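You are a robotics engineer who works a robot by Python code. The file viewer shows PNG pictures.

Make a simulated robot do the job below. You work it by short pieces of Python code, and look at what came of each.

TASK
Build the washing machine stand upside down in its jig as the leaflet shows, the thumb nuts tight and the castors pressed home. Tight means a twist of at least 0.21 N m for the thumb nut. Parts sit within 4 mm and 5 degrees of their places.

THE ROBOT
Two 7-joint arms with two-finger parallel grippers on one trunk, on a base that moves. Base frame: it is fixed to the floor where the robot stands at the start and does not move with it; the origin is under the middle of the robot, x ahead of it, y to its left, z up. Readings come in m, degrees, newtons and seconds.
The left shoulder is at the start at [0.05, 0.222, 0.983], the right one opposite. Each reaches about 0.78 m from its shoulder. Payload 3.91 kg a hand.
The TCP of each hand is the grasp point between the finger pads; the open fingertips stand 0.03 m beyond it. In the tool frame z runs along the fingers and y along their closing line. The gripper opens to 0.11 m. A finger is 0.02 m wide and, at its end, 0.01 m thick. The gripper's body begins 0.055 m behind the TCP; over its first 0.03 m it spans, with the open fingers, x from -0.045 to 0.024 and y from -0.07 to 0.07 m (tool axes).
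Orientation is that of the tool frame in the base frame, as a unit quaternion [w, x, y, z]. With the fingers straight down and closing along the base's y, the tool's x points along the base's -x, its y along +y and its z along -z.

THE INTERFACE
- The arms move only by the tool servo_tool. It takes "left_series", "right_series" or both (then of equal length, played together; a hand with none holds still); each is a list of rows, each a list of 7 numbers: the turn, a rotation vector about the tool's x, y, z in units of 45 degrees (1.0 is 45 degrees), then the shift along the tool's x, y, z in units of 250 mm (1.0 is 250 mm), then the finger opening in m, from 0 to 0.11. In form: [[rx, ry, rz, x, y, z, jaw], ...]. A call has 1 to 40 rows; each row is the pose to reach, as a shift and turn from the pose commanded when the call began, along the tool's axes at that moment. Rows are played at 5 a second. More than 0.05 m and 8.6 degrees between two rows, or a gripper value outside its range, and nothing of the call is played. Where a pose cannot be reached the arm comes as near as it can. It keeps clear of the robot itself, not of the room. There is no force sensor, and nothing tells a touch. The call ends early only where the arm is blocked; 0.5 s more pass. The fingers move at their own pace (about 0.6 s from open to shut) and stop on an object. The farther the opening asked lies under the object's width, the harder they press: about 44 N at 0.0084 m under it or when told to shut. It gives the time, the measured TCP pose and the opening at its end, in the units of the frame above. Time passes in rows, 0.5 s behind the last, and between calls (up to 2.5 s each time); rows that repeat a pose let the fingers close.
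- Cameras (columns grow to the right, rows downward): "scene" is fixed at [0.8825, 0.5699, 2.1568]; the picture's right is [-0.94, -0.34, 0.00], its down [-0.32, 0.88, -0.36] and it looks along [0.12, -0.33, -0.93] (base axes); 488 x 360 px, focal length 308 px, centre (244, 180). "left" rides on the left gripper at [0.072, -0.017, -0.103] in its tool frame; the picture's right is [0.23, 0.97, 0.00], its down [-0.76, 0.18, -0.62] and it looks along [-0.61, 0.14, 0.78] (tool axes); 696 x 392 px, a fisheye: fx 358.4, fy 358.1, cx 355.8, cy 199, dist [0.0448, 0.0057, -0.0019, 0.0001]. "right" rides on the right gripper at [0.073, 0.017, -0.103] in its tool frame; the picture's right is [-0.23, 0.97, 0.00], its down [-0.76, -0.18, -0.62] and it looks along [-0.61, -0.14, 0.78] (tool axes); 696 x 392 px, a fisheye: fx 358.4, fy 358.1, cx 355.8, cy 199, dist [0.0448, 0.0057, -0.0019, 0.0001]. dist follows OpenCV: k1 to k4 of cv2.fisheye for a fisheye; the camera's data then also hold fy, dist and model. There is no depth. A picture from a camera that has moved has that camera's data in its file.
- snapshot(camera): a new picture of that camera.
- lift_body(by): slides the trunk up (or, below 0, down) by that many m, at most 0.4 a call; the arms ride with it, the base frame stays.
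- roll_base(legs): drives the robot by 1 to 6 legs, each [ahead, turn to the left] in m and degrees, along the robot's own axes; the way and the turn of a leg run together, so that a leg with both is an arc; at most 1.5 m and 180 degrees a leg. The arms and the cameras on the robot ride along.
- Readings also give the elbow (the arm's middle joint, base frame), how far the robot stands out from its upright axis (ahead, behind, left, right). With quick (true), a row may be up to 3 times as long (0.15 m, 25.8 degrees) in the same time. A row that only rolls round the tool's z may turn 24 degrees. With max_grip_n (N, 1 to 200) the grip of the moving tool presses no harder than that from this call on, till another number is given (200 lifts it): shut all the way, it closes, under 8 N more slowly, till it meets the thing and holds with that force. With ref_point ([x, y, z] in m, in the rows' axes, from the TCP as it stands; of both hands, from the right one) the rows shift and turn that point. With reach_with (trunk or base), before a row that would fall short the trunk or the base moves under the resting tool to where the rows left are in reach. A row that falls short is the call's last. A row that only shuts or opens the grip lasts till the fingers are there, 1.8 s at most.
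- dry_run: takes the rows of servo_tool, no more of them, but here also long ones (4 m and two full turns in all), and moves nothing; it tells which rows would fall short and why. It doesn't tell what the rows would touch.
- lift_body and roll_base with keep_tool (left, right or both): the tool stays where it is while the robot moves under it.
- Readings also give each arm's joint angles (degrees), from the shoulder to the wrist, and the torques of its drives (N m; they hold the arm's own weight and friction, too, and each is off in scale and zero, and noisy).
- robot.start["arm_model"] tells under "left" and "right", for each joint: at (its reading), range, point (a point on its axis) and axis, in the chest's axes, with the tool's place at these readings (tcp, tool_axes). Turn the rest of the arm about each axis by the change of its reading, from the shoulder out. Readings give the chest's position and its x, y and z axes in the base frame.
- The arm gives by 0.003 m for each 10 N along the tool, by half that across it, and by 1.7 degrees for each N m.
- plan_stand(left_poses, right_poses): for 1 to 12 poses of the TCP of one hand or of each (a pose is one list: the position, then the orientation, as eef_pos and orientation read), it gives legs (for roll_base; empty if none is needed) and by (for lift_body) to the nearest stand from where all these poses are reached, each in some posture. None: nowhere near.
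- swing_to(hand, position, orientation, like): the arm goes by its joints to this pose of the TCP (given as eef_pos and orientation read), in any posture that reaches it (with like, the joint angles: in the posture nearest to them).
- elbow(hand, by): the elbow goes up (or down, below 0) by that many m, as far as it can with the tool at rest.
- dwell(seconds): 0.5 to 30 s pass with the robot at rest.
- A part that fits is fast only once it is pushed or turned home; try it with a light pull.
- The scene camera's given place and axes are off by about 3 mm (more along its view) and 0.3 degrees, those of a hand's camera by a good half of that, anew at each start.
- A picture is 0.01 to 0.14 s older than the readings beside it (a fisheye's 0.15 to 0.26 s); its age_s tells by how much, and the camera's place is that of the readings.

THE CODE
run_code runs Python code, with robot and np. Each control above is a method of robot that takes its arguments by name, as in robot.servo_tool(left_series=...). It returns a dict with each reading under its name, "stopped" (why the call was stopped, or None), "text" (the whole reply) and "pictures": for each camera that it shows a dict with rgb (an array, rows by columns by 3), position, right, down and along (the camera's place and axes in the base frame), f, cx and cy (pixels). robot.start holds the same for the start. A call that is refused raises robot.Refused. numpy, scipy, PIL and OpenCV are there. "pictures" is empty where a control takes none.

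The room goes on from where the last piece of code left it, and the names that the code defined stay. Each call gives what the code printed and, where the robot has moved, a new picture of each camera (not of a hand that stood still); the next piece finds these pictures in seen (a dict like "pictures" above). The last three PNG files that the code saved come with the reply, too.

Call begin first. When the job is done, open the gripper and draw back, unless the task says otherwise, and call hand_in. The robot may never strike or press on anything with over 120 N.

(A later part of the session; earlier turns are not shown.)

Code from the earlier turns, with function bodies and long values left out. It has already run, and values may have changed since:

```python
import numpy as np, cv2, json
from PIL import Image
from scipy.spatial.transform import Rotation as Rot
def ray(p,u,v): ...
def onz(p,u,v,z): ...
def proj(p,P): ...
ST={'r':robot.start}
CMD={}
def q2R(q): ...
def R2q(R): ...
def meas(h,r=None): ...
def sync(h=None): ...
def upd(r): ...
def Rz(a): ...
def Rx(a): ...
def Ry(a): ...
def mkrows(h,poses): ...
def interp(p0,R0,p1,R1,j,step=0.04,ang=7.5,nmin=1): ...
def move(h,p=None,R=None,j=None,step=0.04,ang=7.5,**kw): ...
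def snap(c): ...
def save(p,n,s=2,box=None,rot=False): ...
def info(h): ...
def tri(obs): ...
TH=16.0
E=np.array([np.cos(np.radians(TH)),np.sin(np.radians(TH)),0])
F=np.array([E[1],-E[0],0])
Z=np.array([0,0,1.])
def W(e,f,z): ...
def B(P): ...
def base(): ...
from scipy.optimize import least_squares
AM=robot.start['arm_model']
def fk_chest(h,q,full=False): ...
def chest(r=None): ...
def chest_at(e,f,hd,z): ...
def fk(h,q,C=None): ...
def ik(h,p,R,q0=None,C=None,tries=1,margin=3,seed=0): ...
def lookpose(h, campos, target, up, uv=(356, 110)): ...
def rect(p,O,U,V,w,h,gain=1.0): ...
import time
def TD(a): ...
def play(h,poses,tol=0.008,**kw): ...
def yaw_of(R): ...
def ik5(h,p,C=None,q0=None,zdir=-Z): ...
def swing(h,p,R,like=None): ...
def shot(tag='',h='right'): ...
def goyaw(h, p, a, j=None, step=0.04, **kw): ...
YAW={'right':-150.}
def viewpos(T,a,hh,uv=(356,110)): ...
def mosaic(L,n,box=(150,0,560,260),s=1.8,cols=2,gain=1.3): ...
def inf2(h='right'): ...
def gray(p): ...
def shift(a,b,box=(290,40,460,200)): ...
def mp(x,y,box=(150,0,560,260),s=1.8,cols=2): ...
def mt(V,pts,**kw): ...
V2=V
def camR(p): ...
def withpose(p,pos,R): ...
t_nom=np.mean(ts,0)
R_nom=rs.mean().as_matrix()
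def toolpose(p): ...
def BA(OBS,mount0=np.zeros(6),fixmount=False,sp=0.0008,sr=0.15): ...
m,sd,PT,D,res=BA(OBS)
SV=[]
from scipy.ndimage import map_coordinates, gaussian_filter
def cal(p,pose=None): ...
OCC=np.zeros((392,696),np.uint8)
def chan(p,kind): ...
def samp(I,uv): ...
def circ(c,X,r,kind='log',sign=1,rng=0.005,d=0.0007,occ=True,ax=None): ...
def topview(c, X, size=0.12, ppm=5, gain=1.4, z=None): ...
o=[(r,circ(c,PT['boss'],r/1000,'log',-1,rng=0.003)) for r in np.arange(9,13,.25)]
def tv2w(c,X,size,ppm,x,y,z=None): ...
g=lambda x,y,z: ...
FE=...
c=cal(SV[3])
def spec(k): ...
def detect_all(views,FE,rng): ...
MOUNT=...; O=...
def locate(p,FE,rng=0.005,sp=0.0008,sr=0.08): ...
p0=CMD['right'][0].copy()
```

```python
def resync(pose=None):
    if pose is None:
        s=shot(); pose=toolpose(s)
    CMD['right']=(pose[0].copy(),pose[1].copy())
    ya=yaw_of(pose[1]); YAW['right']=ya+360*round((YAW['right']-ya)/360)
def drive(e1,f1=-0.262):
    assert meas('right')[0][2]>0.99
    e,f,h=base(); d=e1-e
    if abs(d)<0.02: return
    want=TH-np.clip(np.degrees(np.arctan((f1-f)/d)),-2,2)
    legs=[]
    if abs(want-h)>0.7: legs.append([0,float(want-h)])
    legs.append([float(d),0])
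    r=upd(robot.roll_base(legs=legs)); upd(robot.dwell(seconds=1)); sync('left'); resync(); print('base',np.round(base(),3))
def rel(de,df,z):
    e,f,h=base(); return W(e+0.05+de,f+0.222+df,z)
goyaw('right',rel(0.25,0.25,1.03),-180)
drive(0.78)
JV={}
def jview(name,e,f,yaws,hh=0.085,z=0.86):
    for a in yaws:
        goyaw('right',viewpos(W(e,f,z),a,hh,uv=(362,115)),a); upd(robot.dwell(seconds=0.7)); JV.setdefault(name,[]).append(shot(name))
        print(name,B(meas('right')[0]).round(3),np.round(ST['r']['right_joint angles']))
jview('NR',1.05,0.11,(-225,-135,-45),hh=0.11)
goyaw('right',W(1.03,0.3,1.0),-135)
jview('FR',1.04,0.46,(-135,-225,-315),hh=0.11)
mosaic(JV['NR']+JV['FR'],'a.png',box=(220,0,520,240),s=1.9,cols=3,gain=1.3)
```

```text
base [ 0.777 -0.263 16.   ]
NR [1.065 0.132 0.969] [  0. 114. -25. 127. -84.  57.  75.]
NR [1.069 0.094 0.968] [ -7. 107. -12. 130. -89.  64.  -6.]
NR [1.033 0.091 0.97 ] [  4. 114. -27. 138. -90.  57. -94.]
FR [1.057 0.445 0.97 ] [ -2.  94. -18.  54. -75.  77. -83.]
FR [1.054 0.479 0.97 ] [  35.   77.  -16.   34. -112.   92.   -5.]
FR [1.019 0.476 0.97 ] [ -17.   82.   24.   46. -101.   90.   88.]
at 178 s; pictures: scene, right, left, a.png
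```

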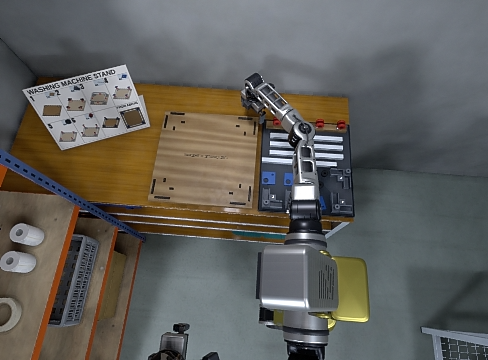

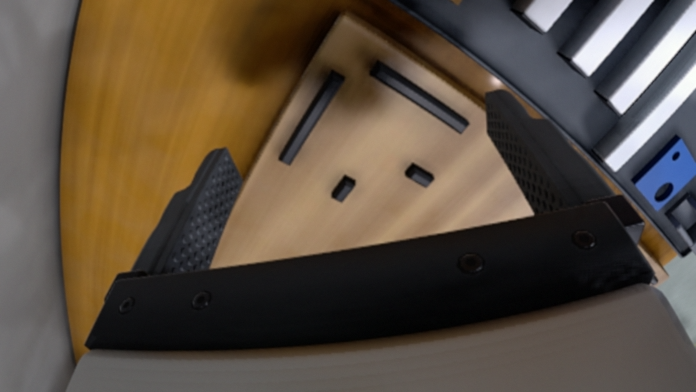

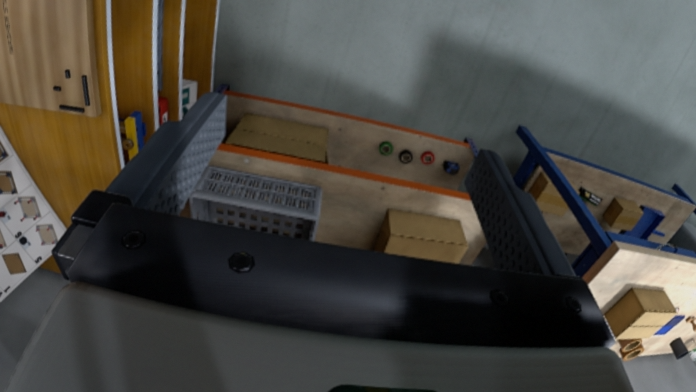

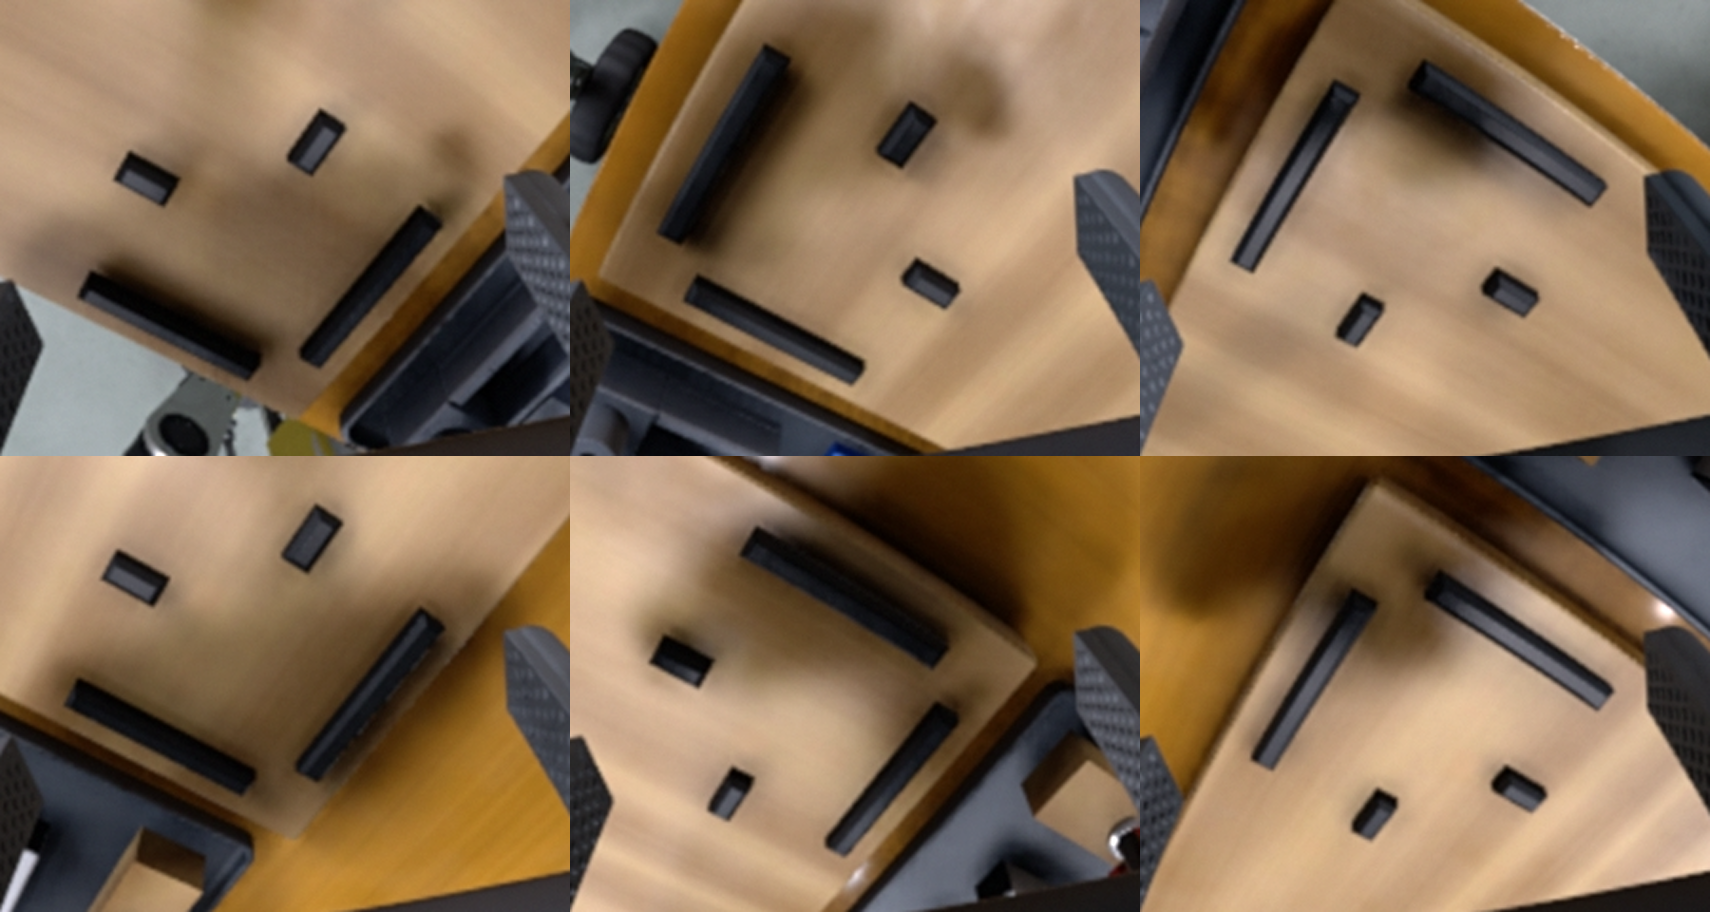

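```python
goyaw('right',rel(0.2,0.4,1.02),-225)
drive(1.18)
jview('FL',1.39,0.46,(-315,-225,-135),hh=0.11)
goyaw('right',W(1.42,0.3,1.0),-135)
jview('NL',1.39,0.11,(-135,-225,-315),hh=0.11)
CN={'NR':(1.04,0.11),'FR':(1.04,0.46),'FL':(1.39,0.46),'NL':(1.39,0.11)}
ims=[topview(cal(JV[k][i]),W(*CN[k],0.864),0.14,3,1.3) for k in CN for i in range(3)]
Image.fromarray(np.vstack([np.hstack(ims[i::3]) for i in range(3)])).save('a.png')
save(np.clip(JV['NR'][2]['rgb']*2.0,0,255).astype(np.uint8),'b.png',6,box=(250,20,480,200))
```

```text
base [ 1.19  -0.267 16.2  ]
FL [1.369 0.474 0.97 ] [ -36.   70.   58.   56. -115.   98.   85.]
FL [1.405 0.479 0.972] [ -36.   79.   46.   50. -103.   91.   -3.]
FL [1.412 0.444 0.972] [ -43.   73.   56.   64. -106.   95.  -84.]
NL [1.409 0.09  0.968] [ -44.   62.   43.  144. -106.  103.  -13.]
NL [1.406 0.131 0.97 ] [ -45.   56.   49.  139. -107.  106.   66.]
right p [1.3549 0.2564 0.9696] err mm [ 3.2  0.1 -0.4] rerr [0.39 0.23 3.52] w 0.11 q [-47.8, 46.0, 53.3, 143.6, -109.6, 110.1, 147.1] tq [0.35, 3.56, 3.04, 3.45, 0.26, 0.05, -0.01]
Traceback (most recent call last):
  File "code33", line 6, in <module>
    jview('NL',1.39,0.11,(-135,-225,-315),hh=0.11)
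    ~~~~~^^^^^^^^^^^^^^^^^^^^^^^^^^^^^^^^^^^^^^^^^
  File "code32", line 23, in jview
    goyaw('right',viewpos(W(e,f,z),a,hh,uv=(362,115)),a); upd(robot.dwell(seconds=0.7)); JV.setdefault(name,[]).append(shot(name))
    ~~~~~^^^^^^^^^^^^^^^^^^^^^^^^^^^^^^^^^^^^^^^^^^^^^^^
  File "code22", line 12, in goyaw
    try: r=play(h,ps,**kw)
           ~~~~^^^^^^^^^^^
  File "code17", line 20, in play
    info(h); raise RuntimeError('pose error large')
             ^^^^^^^^^^^^^^^^^^^^^^^^^^^^^^^^^^^^^^
RuntimeError: pose error large
at 205 s; pictures: scene, right, left
```

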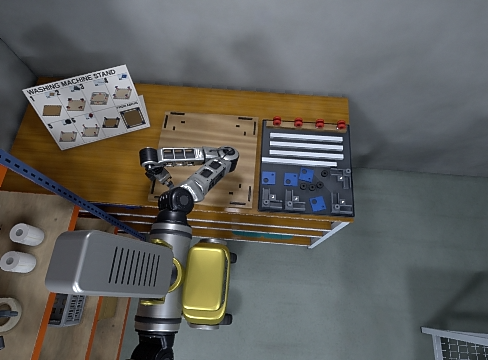

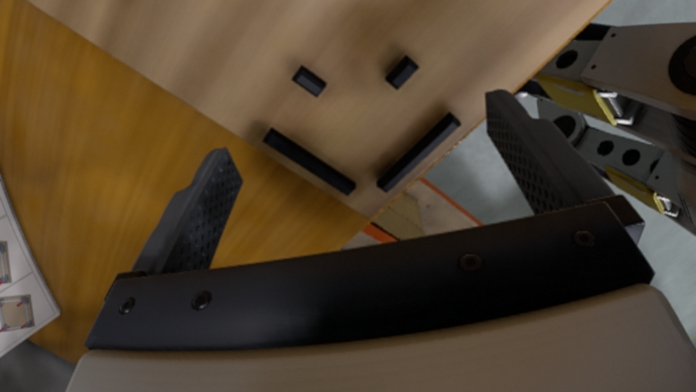

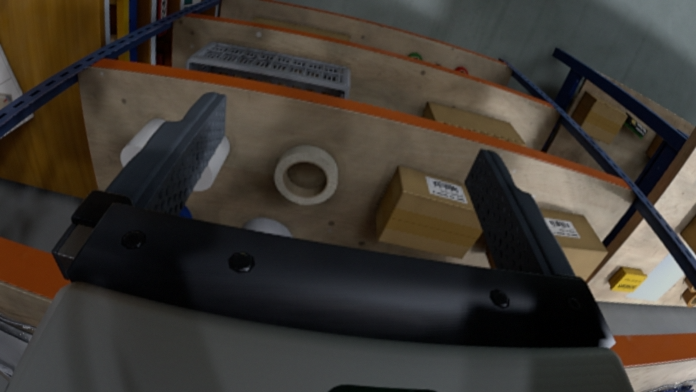

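```python
upd(robot.dwell(seconds=0.5)); JV['NL'].append(shot('NL')); print(B(ST['r']['right_elbow']),YAW)
YAW['right']=-315; resync(); print(YAW)
goyaw('right',rel(0.2,0.3,1.02),-225); inf2()
r=upd(robot.elbow(hand='right',by=0.2)); inf2(); print(B(r['right_elbow']))
CN={'NR':(1.04,0.11),'FR':(1.04,0.46),'FL':(1.39,0.46),'NL':(1.39,0.11)}
ims=[topview(cal(JV[k][i]),W(*CN[k],0.864),0.14,3,1.3) for k in CN for i in range(3)]
Image.fromarray(np.vstack([np.hstack(ims[i::3]) for i in range(3)])).save('a.png')
save(np.clip(JV['NR'][2]['rgb']*2.0,0,255).astype(np.uint8),'b.png',6,box=(250,20,480,200))
```

```text
[1.10473896 0.18486883 1.0624    ] {'right': np.float64(-315.0)}
{'right': np.float64(-311.3575441425219)}
B [1.4393 0.2551 1.021 ] err [-0.4 -0.3  1. ] rerr [-0.2  -0.12  0.04] w 0.11 base [ 1.1897 -0.2666 16.2   ] chest [ 1.1891 -0.2648  1.2067] q [ -50   65   65  113 -101  108   45]
B [1.4393 0.2549 1.0209] err [-0.5 -0.5  0.9] rerr [-0.1  -0.06 -0.07] w 0.11 base [ 1.1898 -0.2666 16.2   ] chest [ 1.19   -0.2639  1.2043] q [-65  67  75 113 -96 101  46]
[1.15588369 0.2368811  1.1567    ]
at 209 s; pictures: scene, right, a.png, b.png
```

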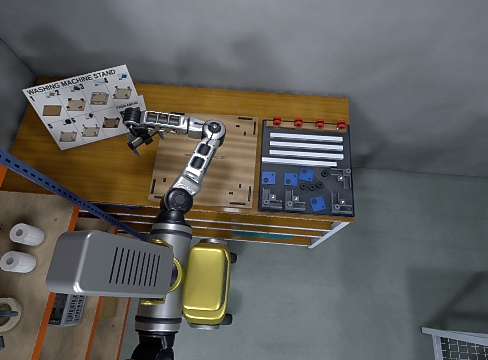

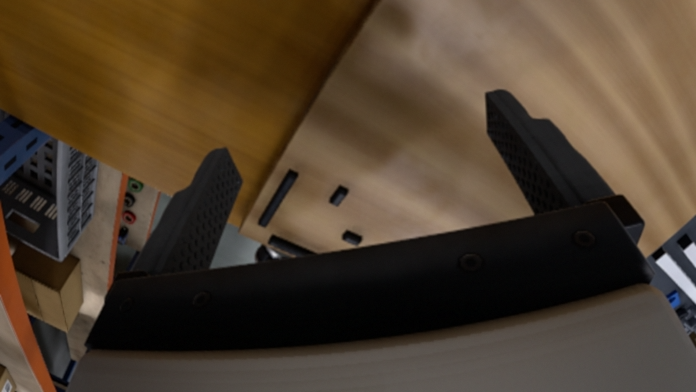

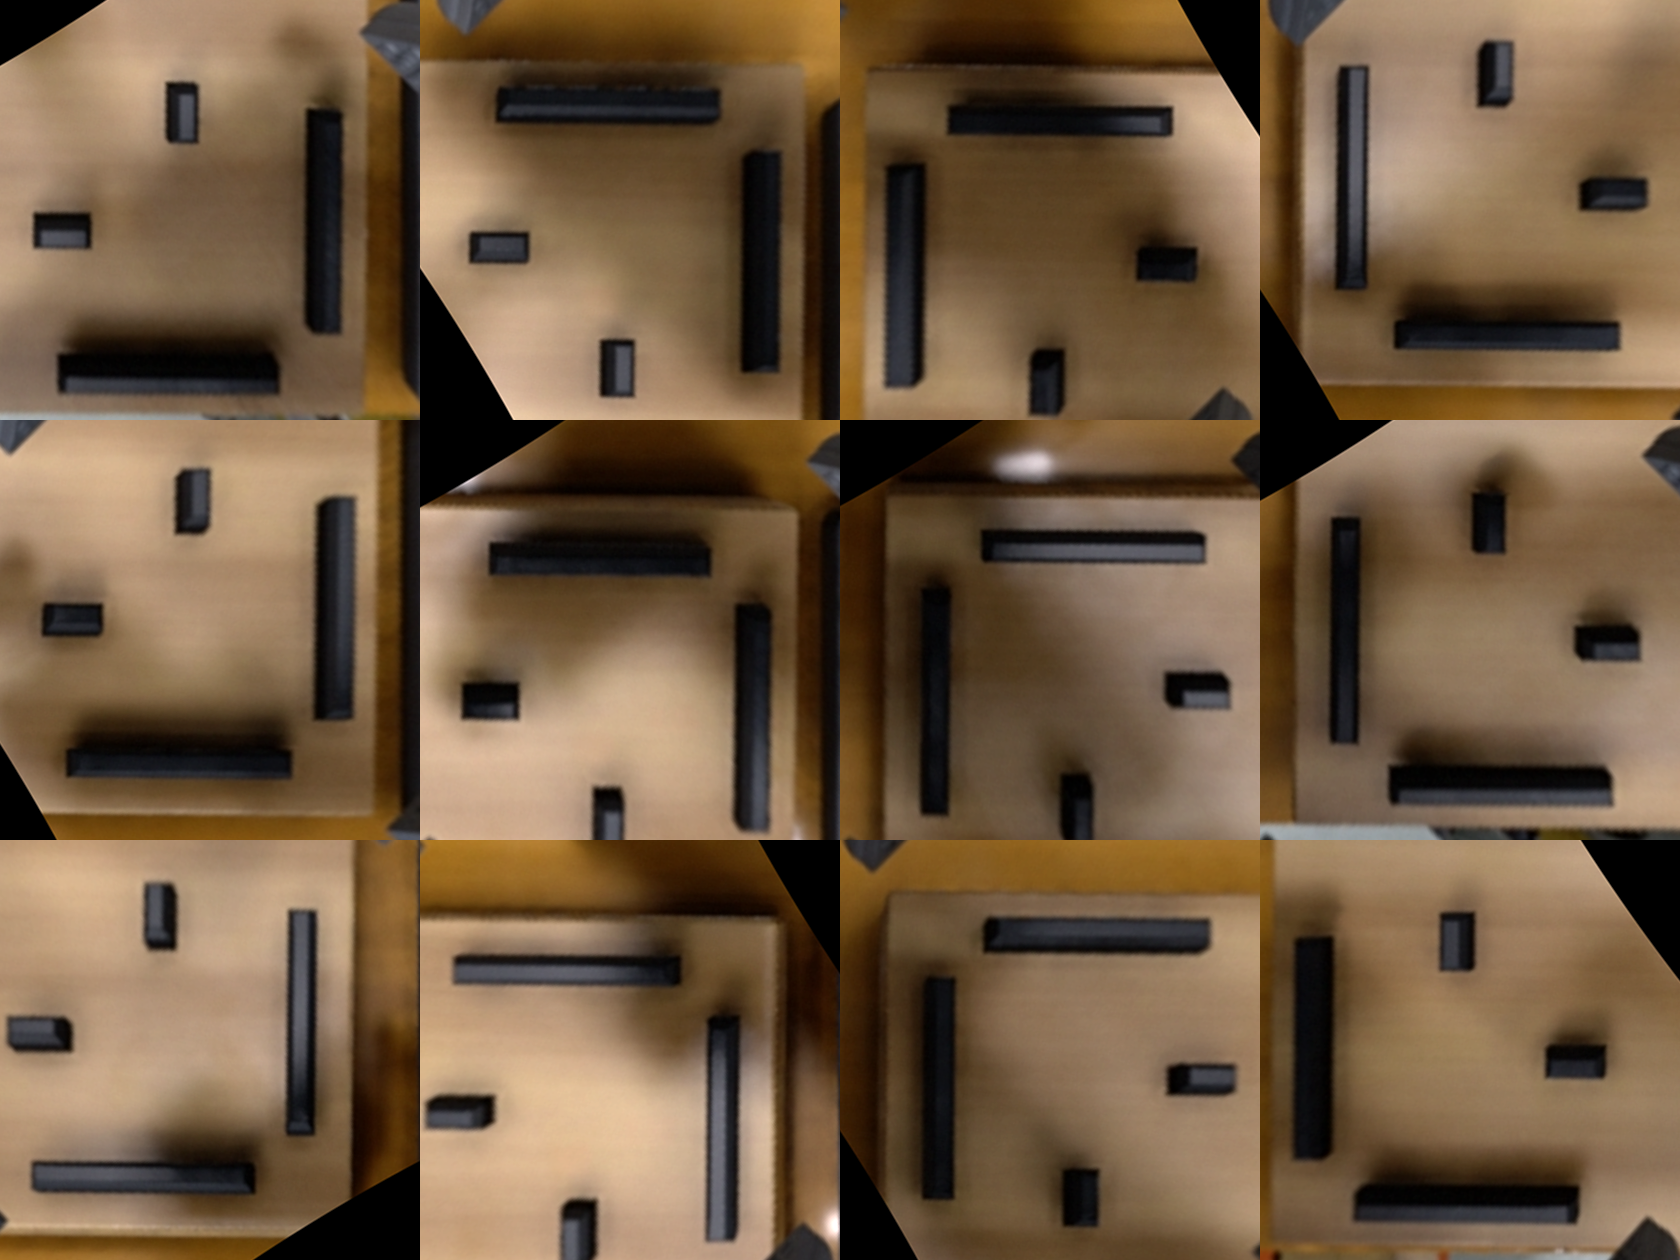

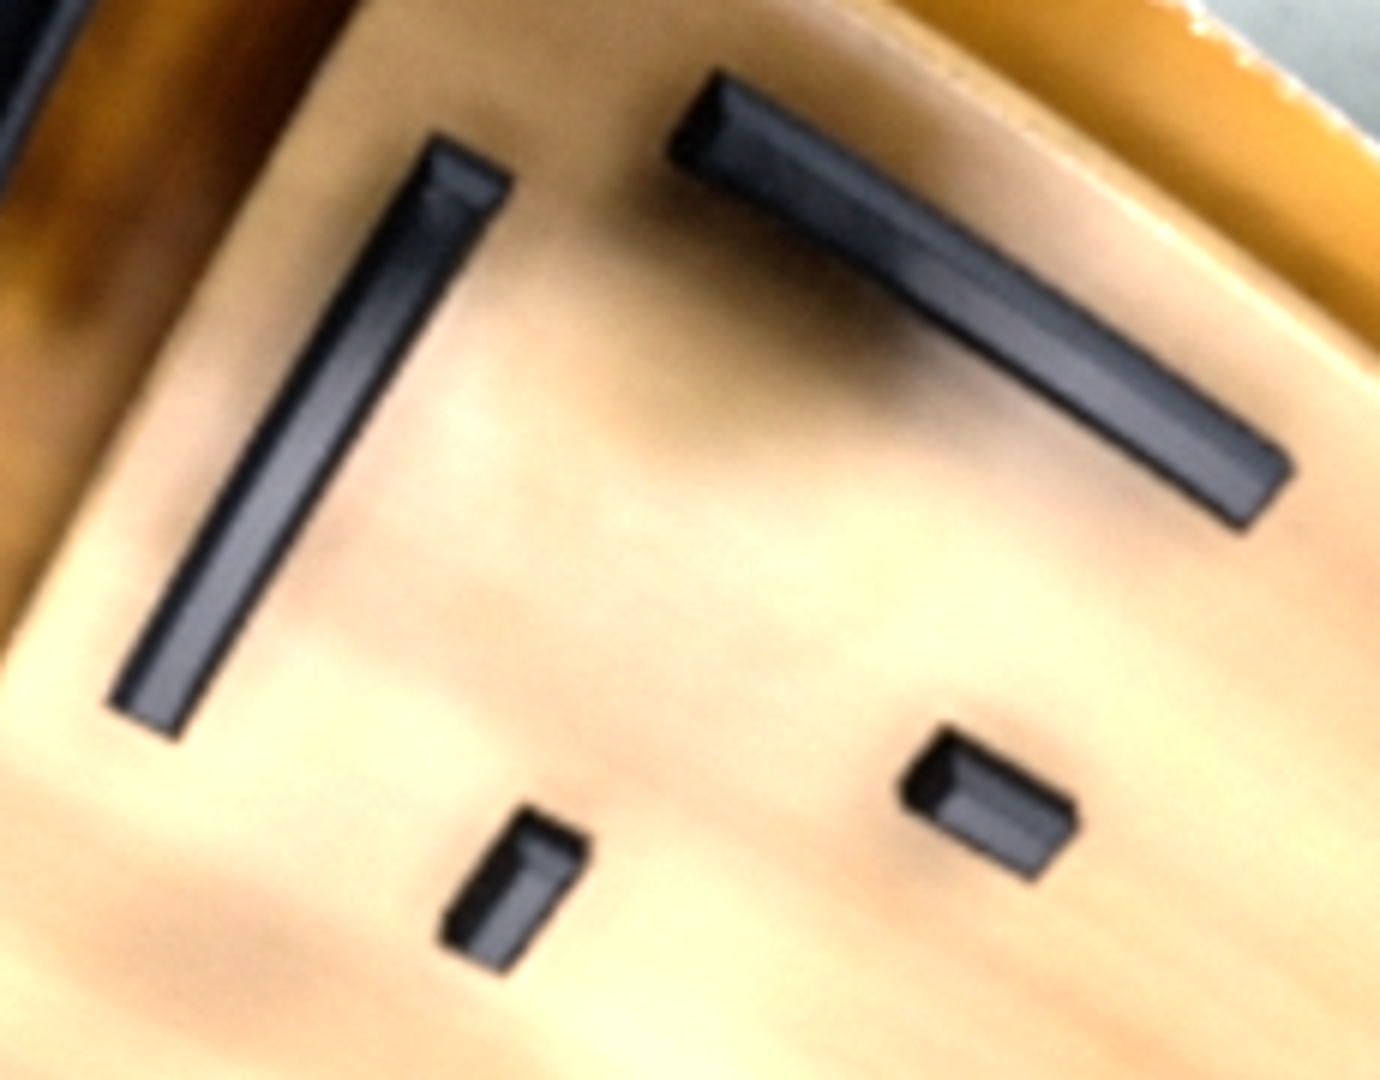

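```python
from scipy.spatial import ConvexHull
def hull_samples(c,Vx,step=0.003):
    # returns pairs (i,j,t) of silhouette samples of a convex solid
    d=Vx-c['position']; m=d.mean(0); m/=np.linalg.norm(m); a=np.cross(m,[0.3,0.5,0.1]); a/=np.linalg.norm(a); b=np.cross(m,a)
    q=np.stack([d@a,d@b],1)/(d@m)[:,None]; hv=ConvexHull(q).vertices; out=[]
    cen=proj(c,Vx.mean(0))
    for i,j in zip(hv,np.roll(hv,-1)):
        Lpx=np.linalg.norm(proj(c,Vx[i])-proj(c,Vx[j])); n=int(Lpx/4)
        for t in (np.arange(n)+1)/(n+1): out.append((i,j,t))
    return out
def edge_meas(c,I,A,Bv,t,sign,rng,inside=None,thr=3,occ=OCC):
    X=A+(Bv-A)*t; uv=proj(c,X); tg=proj(c,X+(Bv-A)*0.01)-uv; tg/=np.linalg.norm(tg); n=np.array([tg[1],-tg[0]])
    if inside is not None and (proj(c,inside)-uv)@n>0: n=-n
    if not(3<uv[0]<692 and 3<uv[1]<388) or (occ is not None and occ[int(uv[1]),int(uv[0])]): return None
    s=np.arange(-rng-1,rng+1.01,0.25); pr=np.mean([samp(I,uv+s[:,None]*n+k*tg) for k in (-1,0,1)],0)
    g=(pr[8:]-pr[:-8])/2; g=np.abs(g) if sign==0 else g*sign; s=s[4:-4]
    k=g.argmax()
    if g[k]<thr or k in (0,len(g)-1): return None
    den=2*g[k]-g[k-1]-g[k+1]; off=0.5*(g[k+1]-g[k-1])/den*0.25 if den>1e-9 else 0
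    return uv+(s[k]+off)*n,n
JP=dict(e=1.2165,f=0.283,th=0,z=0.866,S=0.187,g=0.0185,t=0.008,h=0.010,c=0.004,a0=-0.002,a1=0.068,a2=0.052,a3=0.068)
SG={'NR':(1,1),'FR':(1,-1),'FL':(-1,-1),'NL':(-1,1)}
def nest(J,k):
    Rj=Rz(J['th']); se,sf=SG[k]; a=Rj@E*se; b=Rj@F*sf
    return W(J['e'],J['f'],J['z'])-J['S']*(a+b),a,b
def nest_solids(J,k):
    O,a,b=nest(J,k); out=[]
    for u,v in ((a,b),(b,a)):
        for sgn,l0,l1 in ((-1,J['a0'],J['a1']),(1,J['a2'],J['a3'])):
            g,t,h,c=J['g'],J['t'],J['h'],J['c']
            sec=[(g,0),(g+t,0),(g+t,h),(g+c,h),(g,h-c)]
            out.append(np.array([O+u*l+v*sgn*y+Z*z for l in (l0,l1) for y,z in sec]))
    return out
def fit_jig(views,J,free,rngs=(7,4,2.5,2),sp=0.0005,sr=0.06):
    J=dict(J); D=np.zeros((len(views),6)); TP=[toolpose(p) for k,p in views]
    def cams(D): return [cal(p,(t+d[:3]/1000,Rot.from_rotvec(d[3:],degrees=True).as_matrix()@R)) for (k,p),(t,R),d in zip(views,TP,D)]
    Is=[p['rgb'][...,0].astype(np.float32) for k,p in views]
    for rng in rngs:
        M=[]
        for vi,((k,p),c) in enumerate(zip(views,cams(D))):
            m=[]
            for si,Vx in enumerate(nest_solids(J,k)):
                for i,j,t in hull_samples(c,Vx):
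                    o=edge_meas(c,Is[vi],Vx[i],Vx[j],t,1,rng,Vx.mean(0),thr=8)
                    if o: m.append((si,i,j,t,*o[0],*o[1]))
            M.append(np.array(m))
        sc=np.array([1 if k=='th' else 1e-3 for k in free])
        def f(x):
            J2=dict(J); J2.update({k:J[k]+v for k,v in zip(free,x[:len(free)]*sc)}); D2=x[len(free):].reshape(-1,6); r=[]
            for (k,p),c,m in zip(views,cams(D2),M):
                S=np.array(nest_solids(J2,k)); si,i,j=m[:,:3].astype(int).T
                X=S[si,i]+(S[si,j]-S[si,i])*m[:,3:4]; r.append(((proj(c,X)-m[:,4:6])*m[:,6:8]).sum(1)/0.6)
            return np.r_[np.concatenate(r),(D2/np.r_[[sp*1000]*3,[sr]*3]).ravel(),x[:len(free)]/10]
        s=least_squares(f,np.r_[np.zeros(len(free)),D.ravel()],loss='soft_l1',max_nfev=12)
        J.update({k:J[k]+v for k,v in zip(free,s.x[:len(free)]*sc)}); D=s.x[len(free):].reshape(-1,6)
    n=sum(map(len,M)); return J,D,n,float(np.median(np.abs(s.fun[:n]))*0.6),cams(D)
def overlay(c,solids,n=None,box=(220,0,520,240),s=3,gain=1.3,col=(0,255,0),lines=()):
    im=cv2.resize(np.clip(c['rgb'][box[1]:box[3],box[0]:box[2]]*float(gain),0,255).astype(np.uint8),None,fx=s,fy=s,interpolation=cv2.INTER_CUBIC)
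    def dot(X):
        u,v=(proj(c,X)-box[:2]+.5)*s-.5; cv2.circle(im,(int(round(u)),int(round(v))),1,col,-1)
    for Vx in solids:
        for i,j,t in hull_samples(c,Vx): dot(Vx[i]+(Vx[j]-Vx[i])*t)
    for X in lines: dot(X)
    if n: Image.fromarray(im).save(n)
    return im
views=[(k,p) for k in JV for p in JV[k]]
t0=time.time()
JP,D,n,res,cs=fit_jig(views,JP,['e','f','th','z','S'],rngs=(8,5))
print(JP,n,res,time.time()-t0)
JP,D,n,res,cs=fit_jig(views,JP,list(JP),rngs=(4,2.5))
print({k:round(float(v),4) for k,v in JP.items()},n,res); print(D.round(2))
Image.fromarray(np.hstack([overlay(cs[i],nest_solids(JP,views[i][0])) for i in (0,7)])).save('a.png')
```

```text
{'e': np.float64(1.217504928269996), 'f': np.float64(0.2801539556545505), 'th': np.float64(-0.44473447369020924), 'z': np.float64(0.8696037560109957), 'S': np.float64(0.18941178457398672), 'g': 0.0185, 't': 0.008, 'h': 0.01, 'c': 0.004, 'a0': -0.002, 'a1': 0.068, 'a2': 0.052, 'a3': 0.068} 998 0.6732102851969428 15.079930782318115
{'e': 1.2181, 'f': 0.2797, 'th': -0.5264, 'z': 0.8708, 'S': 0.1899, 'g': 0.0182, 't': 0.0089, 'h': 0.0059, 'c': 0.0004, 'a0': -0.003, 'a1': 0.0667, 'a2': 0.0516, 'a3': 0.0696} 1221 0.0790504473485127
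[[-0.11  1.    0.   -0.01 -0.01  0.03]
 [ 2.27 -0.2  -0.34  0.   -0.02  0.03]
 [-1.69 -0.54  0.23 -0.02  0.02  0.03]
 [ 1.96  0.15  0.06 -0.02 -0.    0.  ]
 [ 0.19  0.46 -0.19  0.01 -0.01 -0.01]
 [-1.75 -3.6  -0.25 -0.01  0.01  0.01]
 [-1.98 -3.62  0.04 -0.01  0.02  0.  ]
 [-0.26  2.04  0.09  0.    0.    0.  ]
 [-0.07 -0.22 -0.26  0.    0.   -0.01]
 [ 1.32 -0.86  0.49 -0.02 -0.    0.01]
 [-0.27  0.68 -0.17 -0.    0.02 -0.04]
 [ 1.6   0.48  0.42  0.01 -0.01 -0.  ]]
at 209 s; pictures: a.png
```

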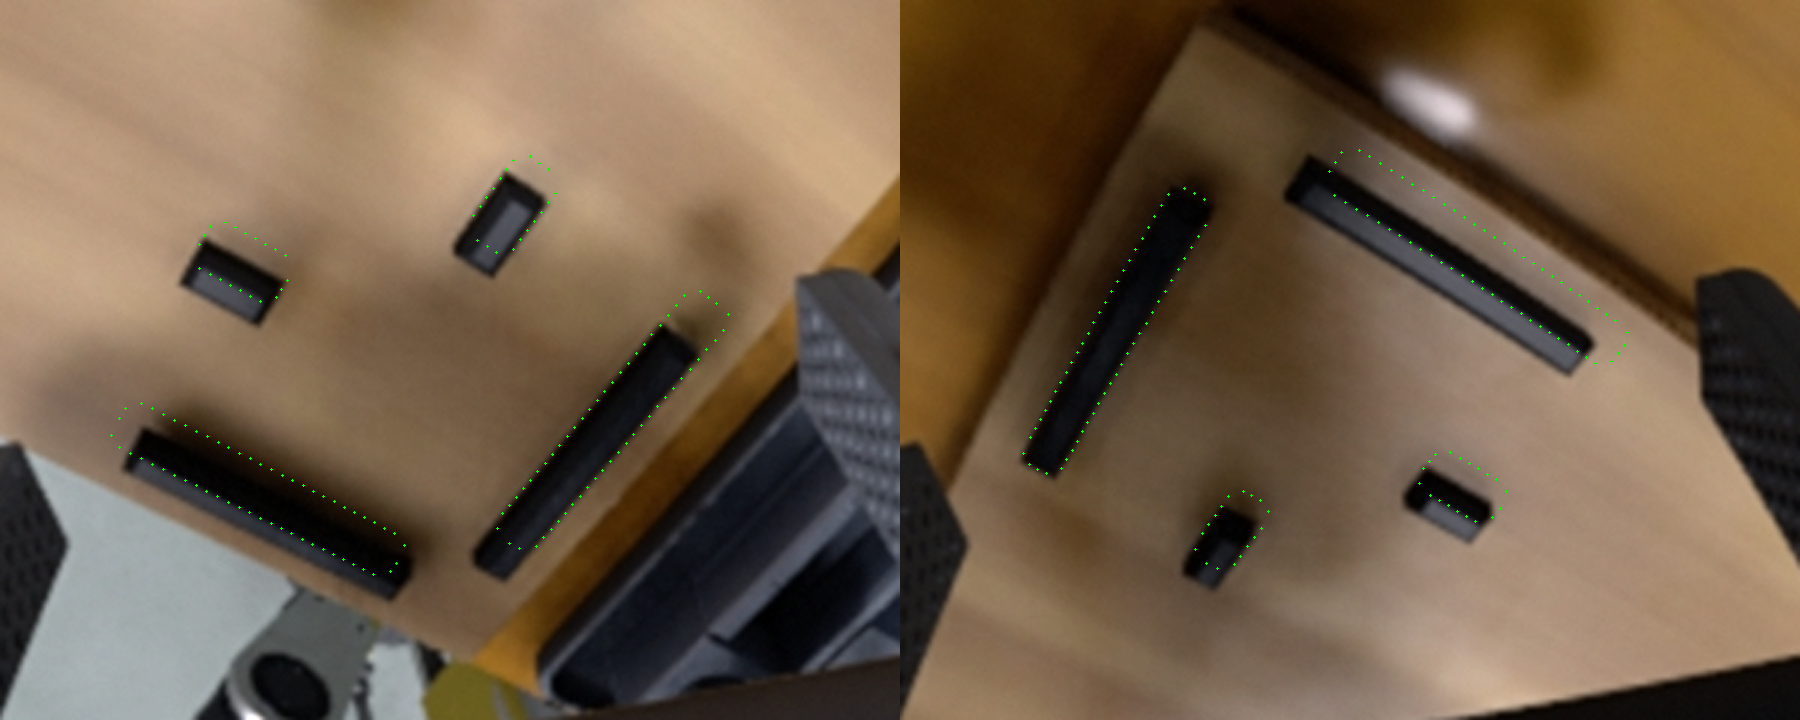

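```python
JP=dict(e=1.22,f=0.274,th=0,z=0.870,S=0.193,g=0.0182,t=0.0085,h=0.008,c=0.003,a0=-0.003,a1=0.067,a2=0.0516,a3=0.0686)
JP,D,n,res,cs=fit_jig(views,JP,['e','f','th','z','S'],rngs=(8,5))
print(JP,n,res)
JP,D,n,res,cs=fit_jig(views,JP,list(JP),rngs=(4,2.5))
print({k:round(float(v),4) for k,v in JP.items()},n,res); print(D.round(2))
Image.fromarray(np.hstack([overlay(cs[i],nest_solids(JP,views[i][0])) for i in (0,7)])).save('a.png')
for k in SG: print(k,B(nest(JP,k)[0]).round(4))
```

```text
{'e': np.float64(1.2195311890107106), 'f': np.float64(0.27581073139530377), 'th': np.float64(-0.47475497455769555), 'z': np.float64(0.8706092611372702), 'S': np.float64(0.19111091083278256), 'g': 0.0182, 't': 0.0085, 'h': 0.008, 'c': 0.003, 'a0': -0.003, 'a1': 0.067, 'a2': 0.0516, 'a3': 0.0686} 1232 0.45868034155932036
{'e': 1.219, 'f': 0.2779, 'th': -0.5199, 'z': 0.8757, 'S': 0.1899, 'g': 0.0178, 't': 0.0086, 'h': 0.0059, 'c': 0.0, 'a0': -0.0078, 'a1': 0.0599, 'a2': 0.0503, 'a3': 0.0679} 1669 0.0788660883321225
[[-0.63  0.13  0.22 -0.02  0.03 -0.02]
 [ 0.47  0.31 -0.24  0.02 -0.01  0.03]
 [-0.04  0.22  0.28 -0.01  0.    0.05]
 [ 0.57  0.12  0.11 -0.02 -0.    0.01]
 [-0.19 -0.63 -0.23 -0.04  0.01  0.01]
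 [ 0.04  0.13 -0.22 -0.    0.01  0.01]
 [ 0.3   0.14  0.26  0.01  0.   -0.  ]
 [ 0.22  0.01  0.07  0.02 -0.01  0.02]
 [-0.9  -0.17 -0.26  0.    0.   -0.01]
 [ 0.4  -0.22  0.6  -0.01 -0.    0.  ]
 [-0.24  0.26 -0.29 -0.02  0.01 -0.05]
 [-0.22 -0.84 -0.21 -0.    0.   -0.03]]
NR [1.0308 0.0863 0.8757]
FR [1.0274 0.4661 0.8757]
FL [1.4072 0.4695 0.8757]
NL [1.4106 0.0897 0.8757]
at 209 s; pictures: a.png
```

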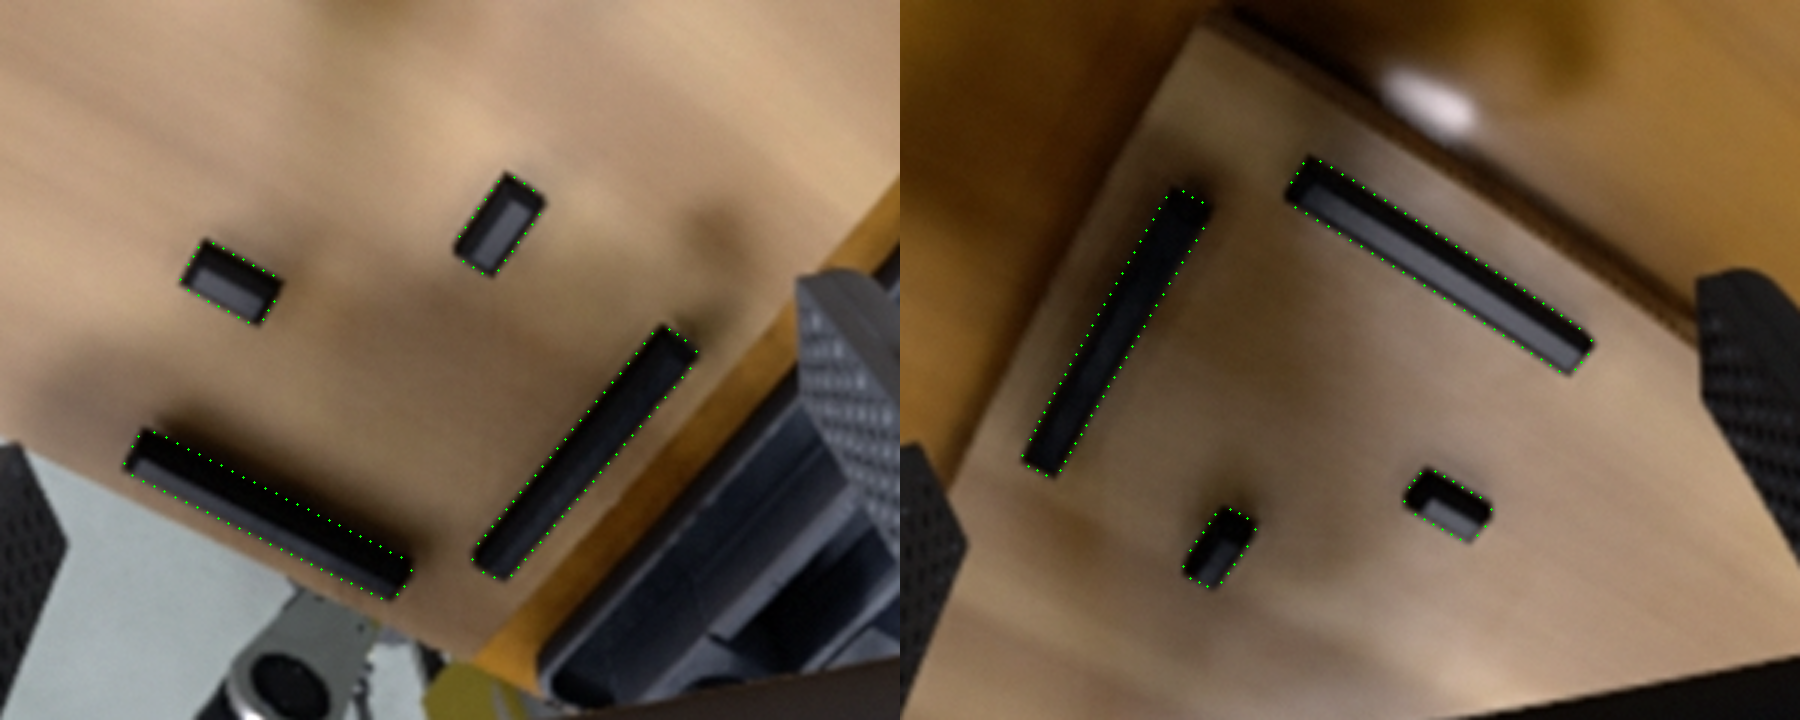

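```python
def posture(p,a,q0=(5,115,-30,100,-70,55)):
    c,Rc=chest(); pl=Rc.T@(np.array(p)-c); zl=Rc.T@(-Z)
    rg=np.array(AM['right']['range'])[:6]; mid=rg.mean(1); half=(rg[:,1]-rg[:,0])/2
    def f(q):
        a_,b,pts=fk_chest('right',np.r_[q,0],True); return np.r_[(a_-pl)*1000,(b[:,2]-zl)*200,((q-mid)/half)**3,(q[0]-0)/60]
    s=least_squares(f,q0,bounds=(rg[:,0],rg[:,1]),max_nfev=200)
    q=np.r_[s.x,0]; y0=yaw_of(Rc@fk_chest('right',q)[1])
    y0=y0+360*round((-200-y0)/360); q[6]=y0-a
    return np.linalg.norm(s.fun[:6]),q
def goto(p,a):
    err,q=posture(p,a); assert err<1 and abs(q[6])<168,(err,q)
    assert p[2]>0.99 and meas('right')[0][2]>0.99
    r=upd(robot.swing_to(hand='right',position=[float(x) for x in p],orientation=R2q(TD(a)),like=[float(x) for x in q]))
    extra=[l for l in r['text'].split('\n') if l.split(':')[0] not in r]
    if extra: print('TEXT:',extra)
    CMD['right']=(np.array(p,float),TD(a)); YAW['right']=a
def st(tag=''):
    r=ST['r']; p,R=meas('right')
    print(tag,'B',B(p).round(4),'err',(B(p-CMD['right'][0])*1000).round(1),'rerr',B(Rot.from_matrix(R@CMD['right'][1].T).as_rotvec(degrees=True)).round(2),'w',r['right_width'],'q',np.round(r['right_joint angles']).astype(int),'tq',r['right_joint torques'])
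goto(W(1.33,0.3,1.02),-180); st()
move('right',j=0.0); play('right',[(*CMD['right'],0.0)]*2); st()
goyaw('right',W(1.33,0.3,0.925),-180); st()
SH=shot()
for z in (0.914,0.911,0.908,0.905,0.902,0.899):
    goyaw('right',W(1.33,0.3,z),-180); st(z)
    if meas('right')[0][2]-z>0.004: break
goyaw('right',W(1.33,0.3,0.925),-180); st()
save(SH,'a.png',3,box=(200,30,520,260))
```

```text
B [1.3297 0.3004 1.0188] err [-0.3  0.4 -1.2] rerr [-0.02  0.11  0.1 ] w 0.11 q [ 20 140 -73 114 -47  43 -37] tq [-0.23, 7.67, 2.28, -2.73, 0.14, -0.04, -0.01]
 B [1.33   0.3002 1.0188] err [-0.   0.2 -1.2] rerr [-0.02  0.11  0.21] w 0.0 q [ 20 140 -73 114 -47  43 -37] tq [0.62, 7.25, 2.22, -3.01, 0.23, -0.1, -0.05]
 B [1.3288 0.2994 0.9247] err [-1.2 -0.6 -0.3] rerr [-0.02  0.11  0.21] w 0.0 q [ 13 126 -77 111 -54  29 -32] tq [1.06, 8.94, 2.01, -1.81, 0.01, -0.15, 0.03]
0.914 B [1.3295 0.3014 0.9128] err [-0.5  1.4 -1.2] rerr [-0.02  0.11  0.21] w 0.0 q [ 12 124 -78 110 -55  27 -31] tq [1.1, 8.47, 1.67, -1.72, 0.14, -0.04, 0.0]
0.911 B [1.3308 0.3005 0.9102] err [ 0.8  0.5 -0.8] rerr [-0.02  0.11  0.1 ] w 0.0 q [ 11 124 -77 110 -55  27 -31] tq [1.06, 8.43, 1.67, -2.11, -0.03, -0.18, -0.02]
0.908 B [1.3289 0.3011 0.9088] err [-1.1  1.1  0.8] rerr [-0.02  0.11  0.21] w 0.0 q [ 11 124 -77 110 -55  26 -30] tq [1.17, 8.43, 1.49, -2.09, 0.02, -0.21, -0.01]
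0.905 B [1.3303 0.2993 0.9054] err [ 0.3 -0.7  0.4] rerr [-0.11 -0.02  0.21] w 0.0 q [ 10 123 -77 110 -55  26 -30] tq [2.53, 8.55, 1.19, -2.21, 0.19, -0.19, -0.11]
0.902 B [1.3304 0.2992 0.9054] err [ 0.4 -0.8  3.4] rerr [-0.11 -0.02  0.21] w 0.0 q [ 10 123 -77 110 -55  26 -30] tq [1.17, 6.74, 0.94, -1.12, 0.13, -0.1, -0.06]
0.899 B [1.3304 0.2992 0.9054] err [ 0.4 -0.8  6.4] rerr [-0.23 -0.03  0.21] w 0.0 q [ 10 123 -77 110 -56  26 -30] tq [-0.37, 4.12, 0.74, -1.03, -0.04, -0.6, -0.02]
 B [1.3319 0.3005 0.9248] err [ 1.9  0.5 -0.2] rerr [-0.02  0.11  0.33] w 0.0 q [ 12 126 -77 111 -54  28 -31] tq [1.72, 8.32, 1.74, -2.03, 0.18, -0.04, -0.06]
at 220 s; pictures: scene, right, a.png
```

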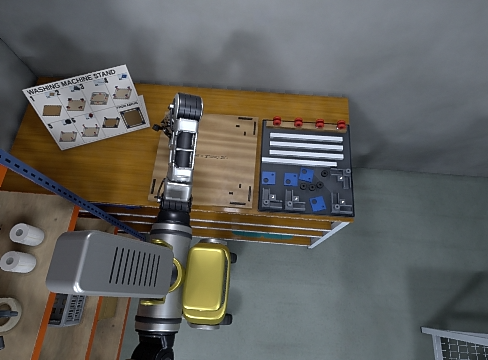

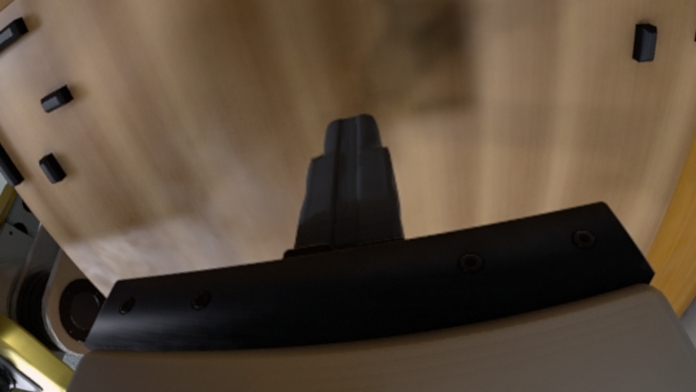

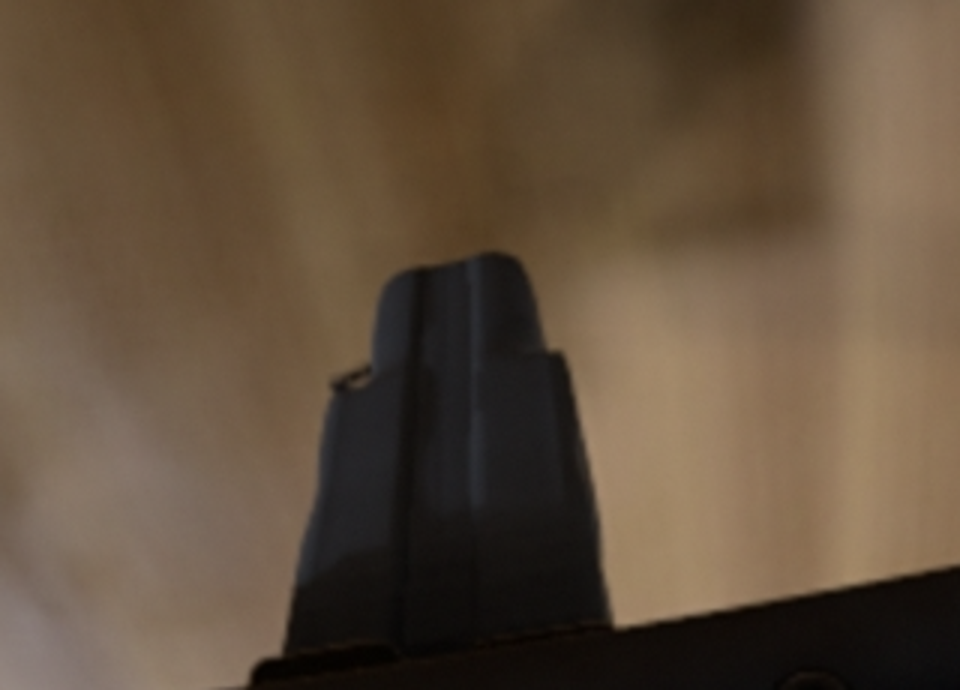

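```python
def box(O,a,b,c,ra,rb,rc): return np.array([O+a*x+b*y+c*z for x in ra for y in rb for z in rc])
def poly_px(c,Vx):
    pts=[Vx[i]+(Vx[j]-Vx[i])*t for i in range(len(Vx)) for j in range(i) for t in (0,.33,.66,1)]
    return cv2.convexHull(np.round(proj(c,np.array(pts))).astype(np.int32))
def occ_mask(p,margin=3):
    c=cal(p,(np.zeros(3),np.eye(3))); w=p['w']/2; M=np.zeros((392,696),np.uint8); X,Y,Zz=np.eye(3)
    cv2.fillPoly(M,[np.array([(0,391),(60,391),(84,345),(116,279),(230,260),(360,239),(500,215),(606,200),(656,275),(696,330),(696,391)])],1)
    for s in (-1,1):
        cv2.fillConvexPoly(M,poly_px(c,box(np.zeros(3),X,Y*s,Zz,(-.0105,.0105),(w,w+.011),(0,0.0305))),1)
        cv2.fillConvexPoly(M,poly_px(c,box(np.zeros(3),X,Y*s,Zz,(-.0115,.0115),(w,w+.016),(-0.055,0.012))),1)
    return cv2.dilate(M,np.ones((2*margin+1,)*2,np.uint8))
OCC0=OCC.copy()
def setocc(p): OCC[:]=occ_mask(p)
def look(tag='',dw=0.5):
    upd(robot.dwell(seconds=dw)); p=shot(tag); setocc(p); return p
def jaw(j,n=1,**kw):
    return play('right',[(*CMD['right'],j)]*n,**kw)
goyaw('right',W(1.4,0.25,1.02),-180,j=0.045)
drive(0.62)
goto(FE['b1']*[1,1,0]+Z*1.0,-135); st()
goyaw('right',FE['b1']*[1,1,0]+Z*0.945,-135); s=look('pickC1'); st()
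o=circ(cal(s),FE['b1'],0.00375); print(o and (B(o[0]).round(4),o[1]), B(toolpose(s)[0]))
im=s['rgb'].copy(); im[cv2.Canny(OCC*255,50,100)>0]=(0,255,0); save(im,'a.png',2)
```

```text
STOPPED: stopped in leg 1: the robot was blocked (the scanner: something stands in the base's way); the commanded pose is now the measured one
base [ 0.625 -0.262 16.6  ]
 B [0.9364 0.0741 1.    ] err [0.6 0.7 0. ] rerr [-0.14 -0.08 -0.17] w 0.0447 q [-16 112   2 130 -82  66  -2] tq [7.93, 5.72, 3.3, -0.36, 0.22, -0.22, -0.11]
 B [0.9338 0.0744 0.9423] err [-2.   1.  -2.7] rerr [ 0.08 -0.14 -0.17] w 0.0447 q [-32 112   6 128 -92  57   2] tq [8.45, 4.61, 3.18, 0.41, 0.19, -0.03, -0.08]
(array([0.9353, 0.0732, 0.9018]), 6.863577842712402) [0.93411129 0.07408477 0.94239405]
at 234 s; pictures: scene, right, left, a.png
```

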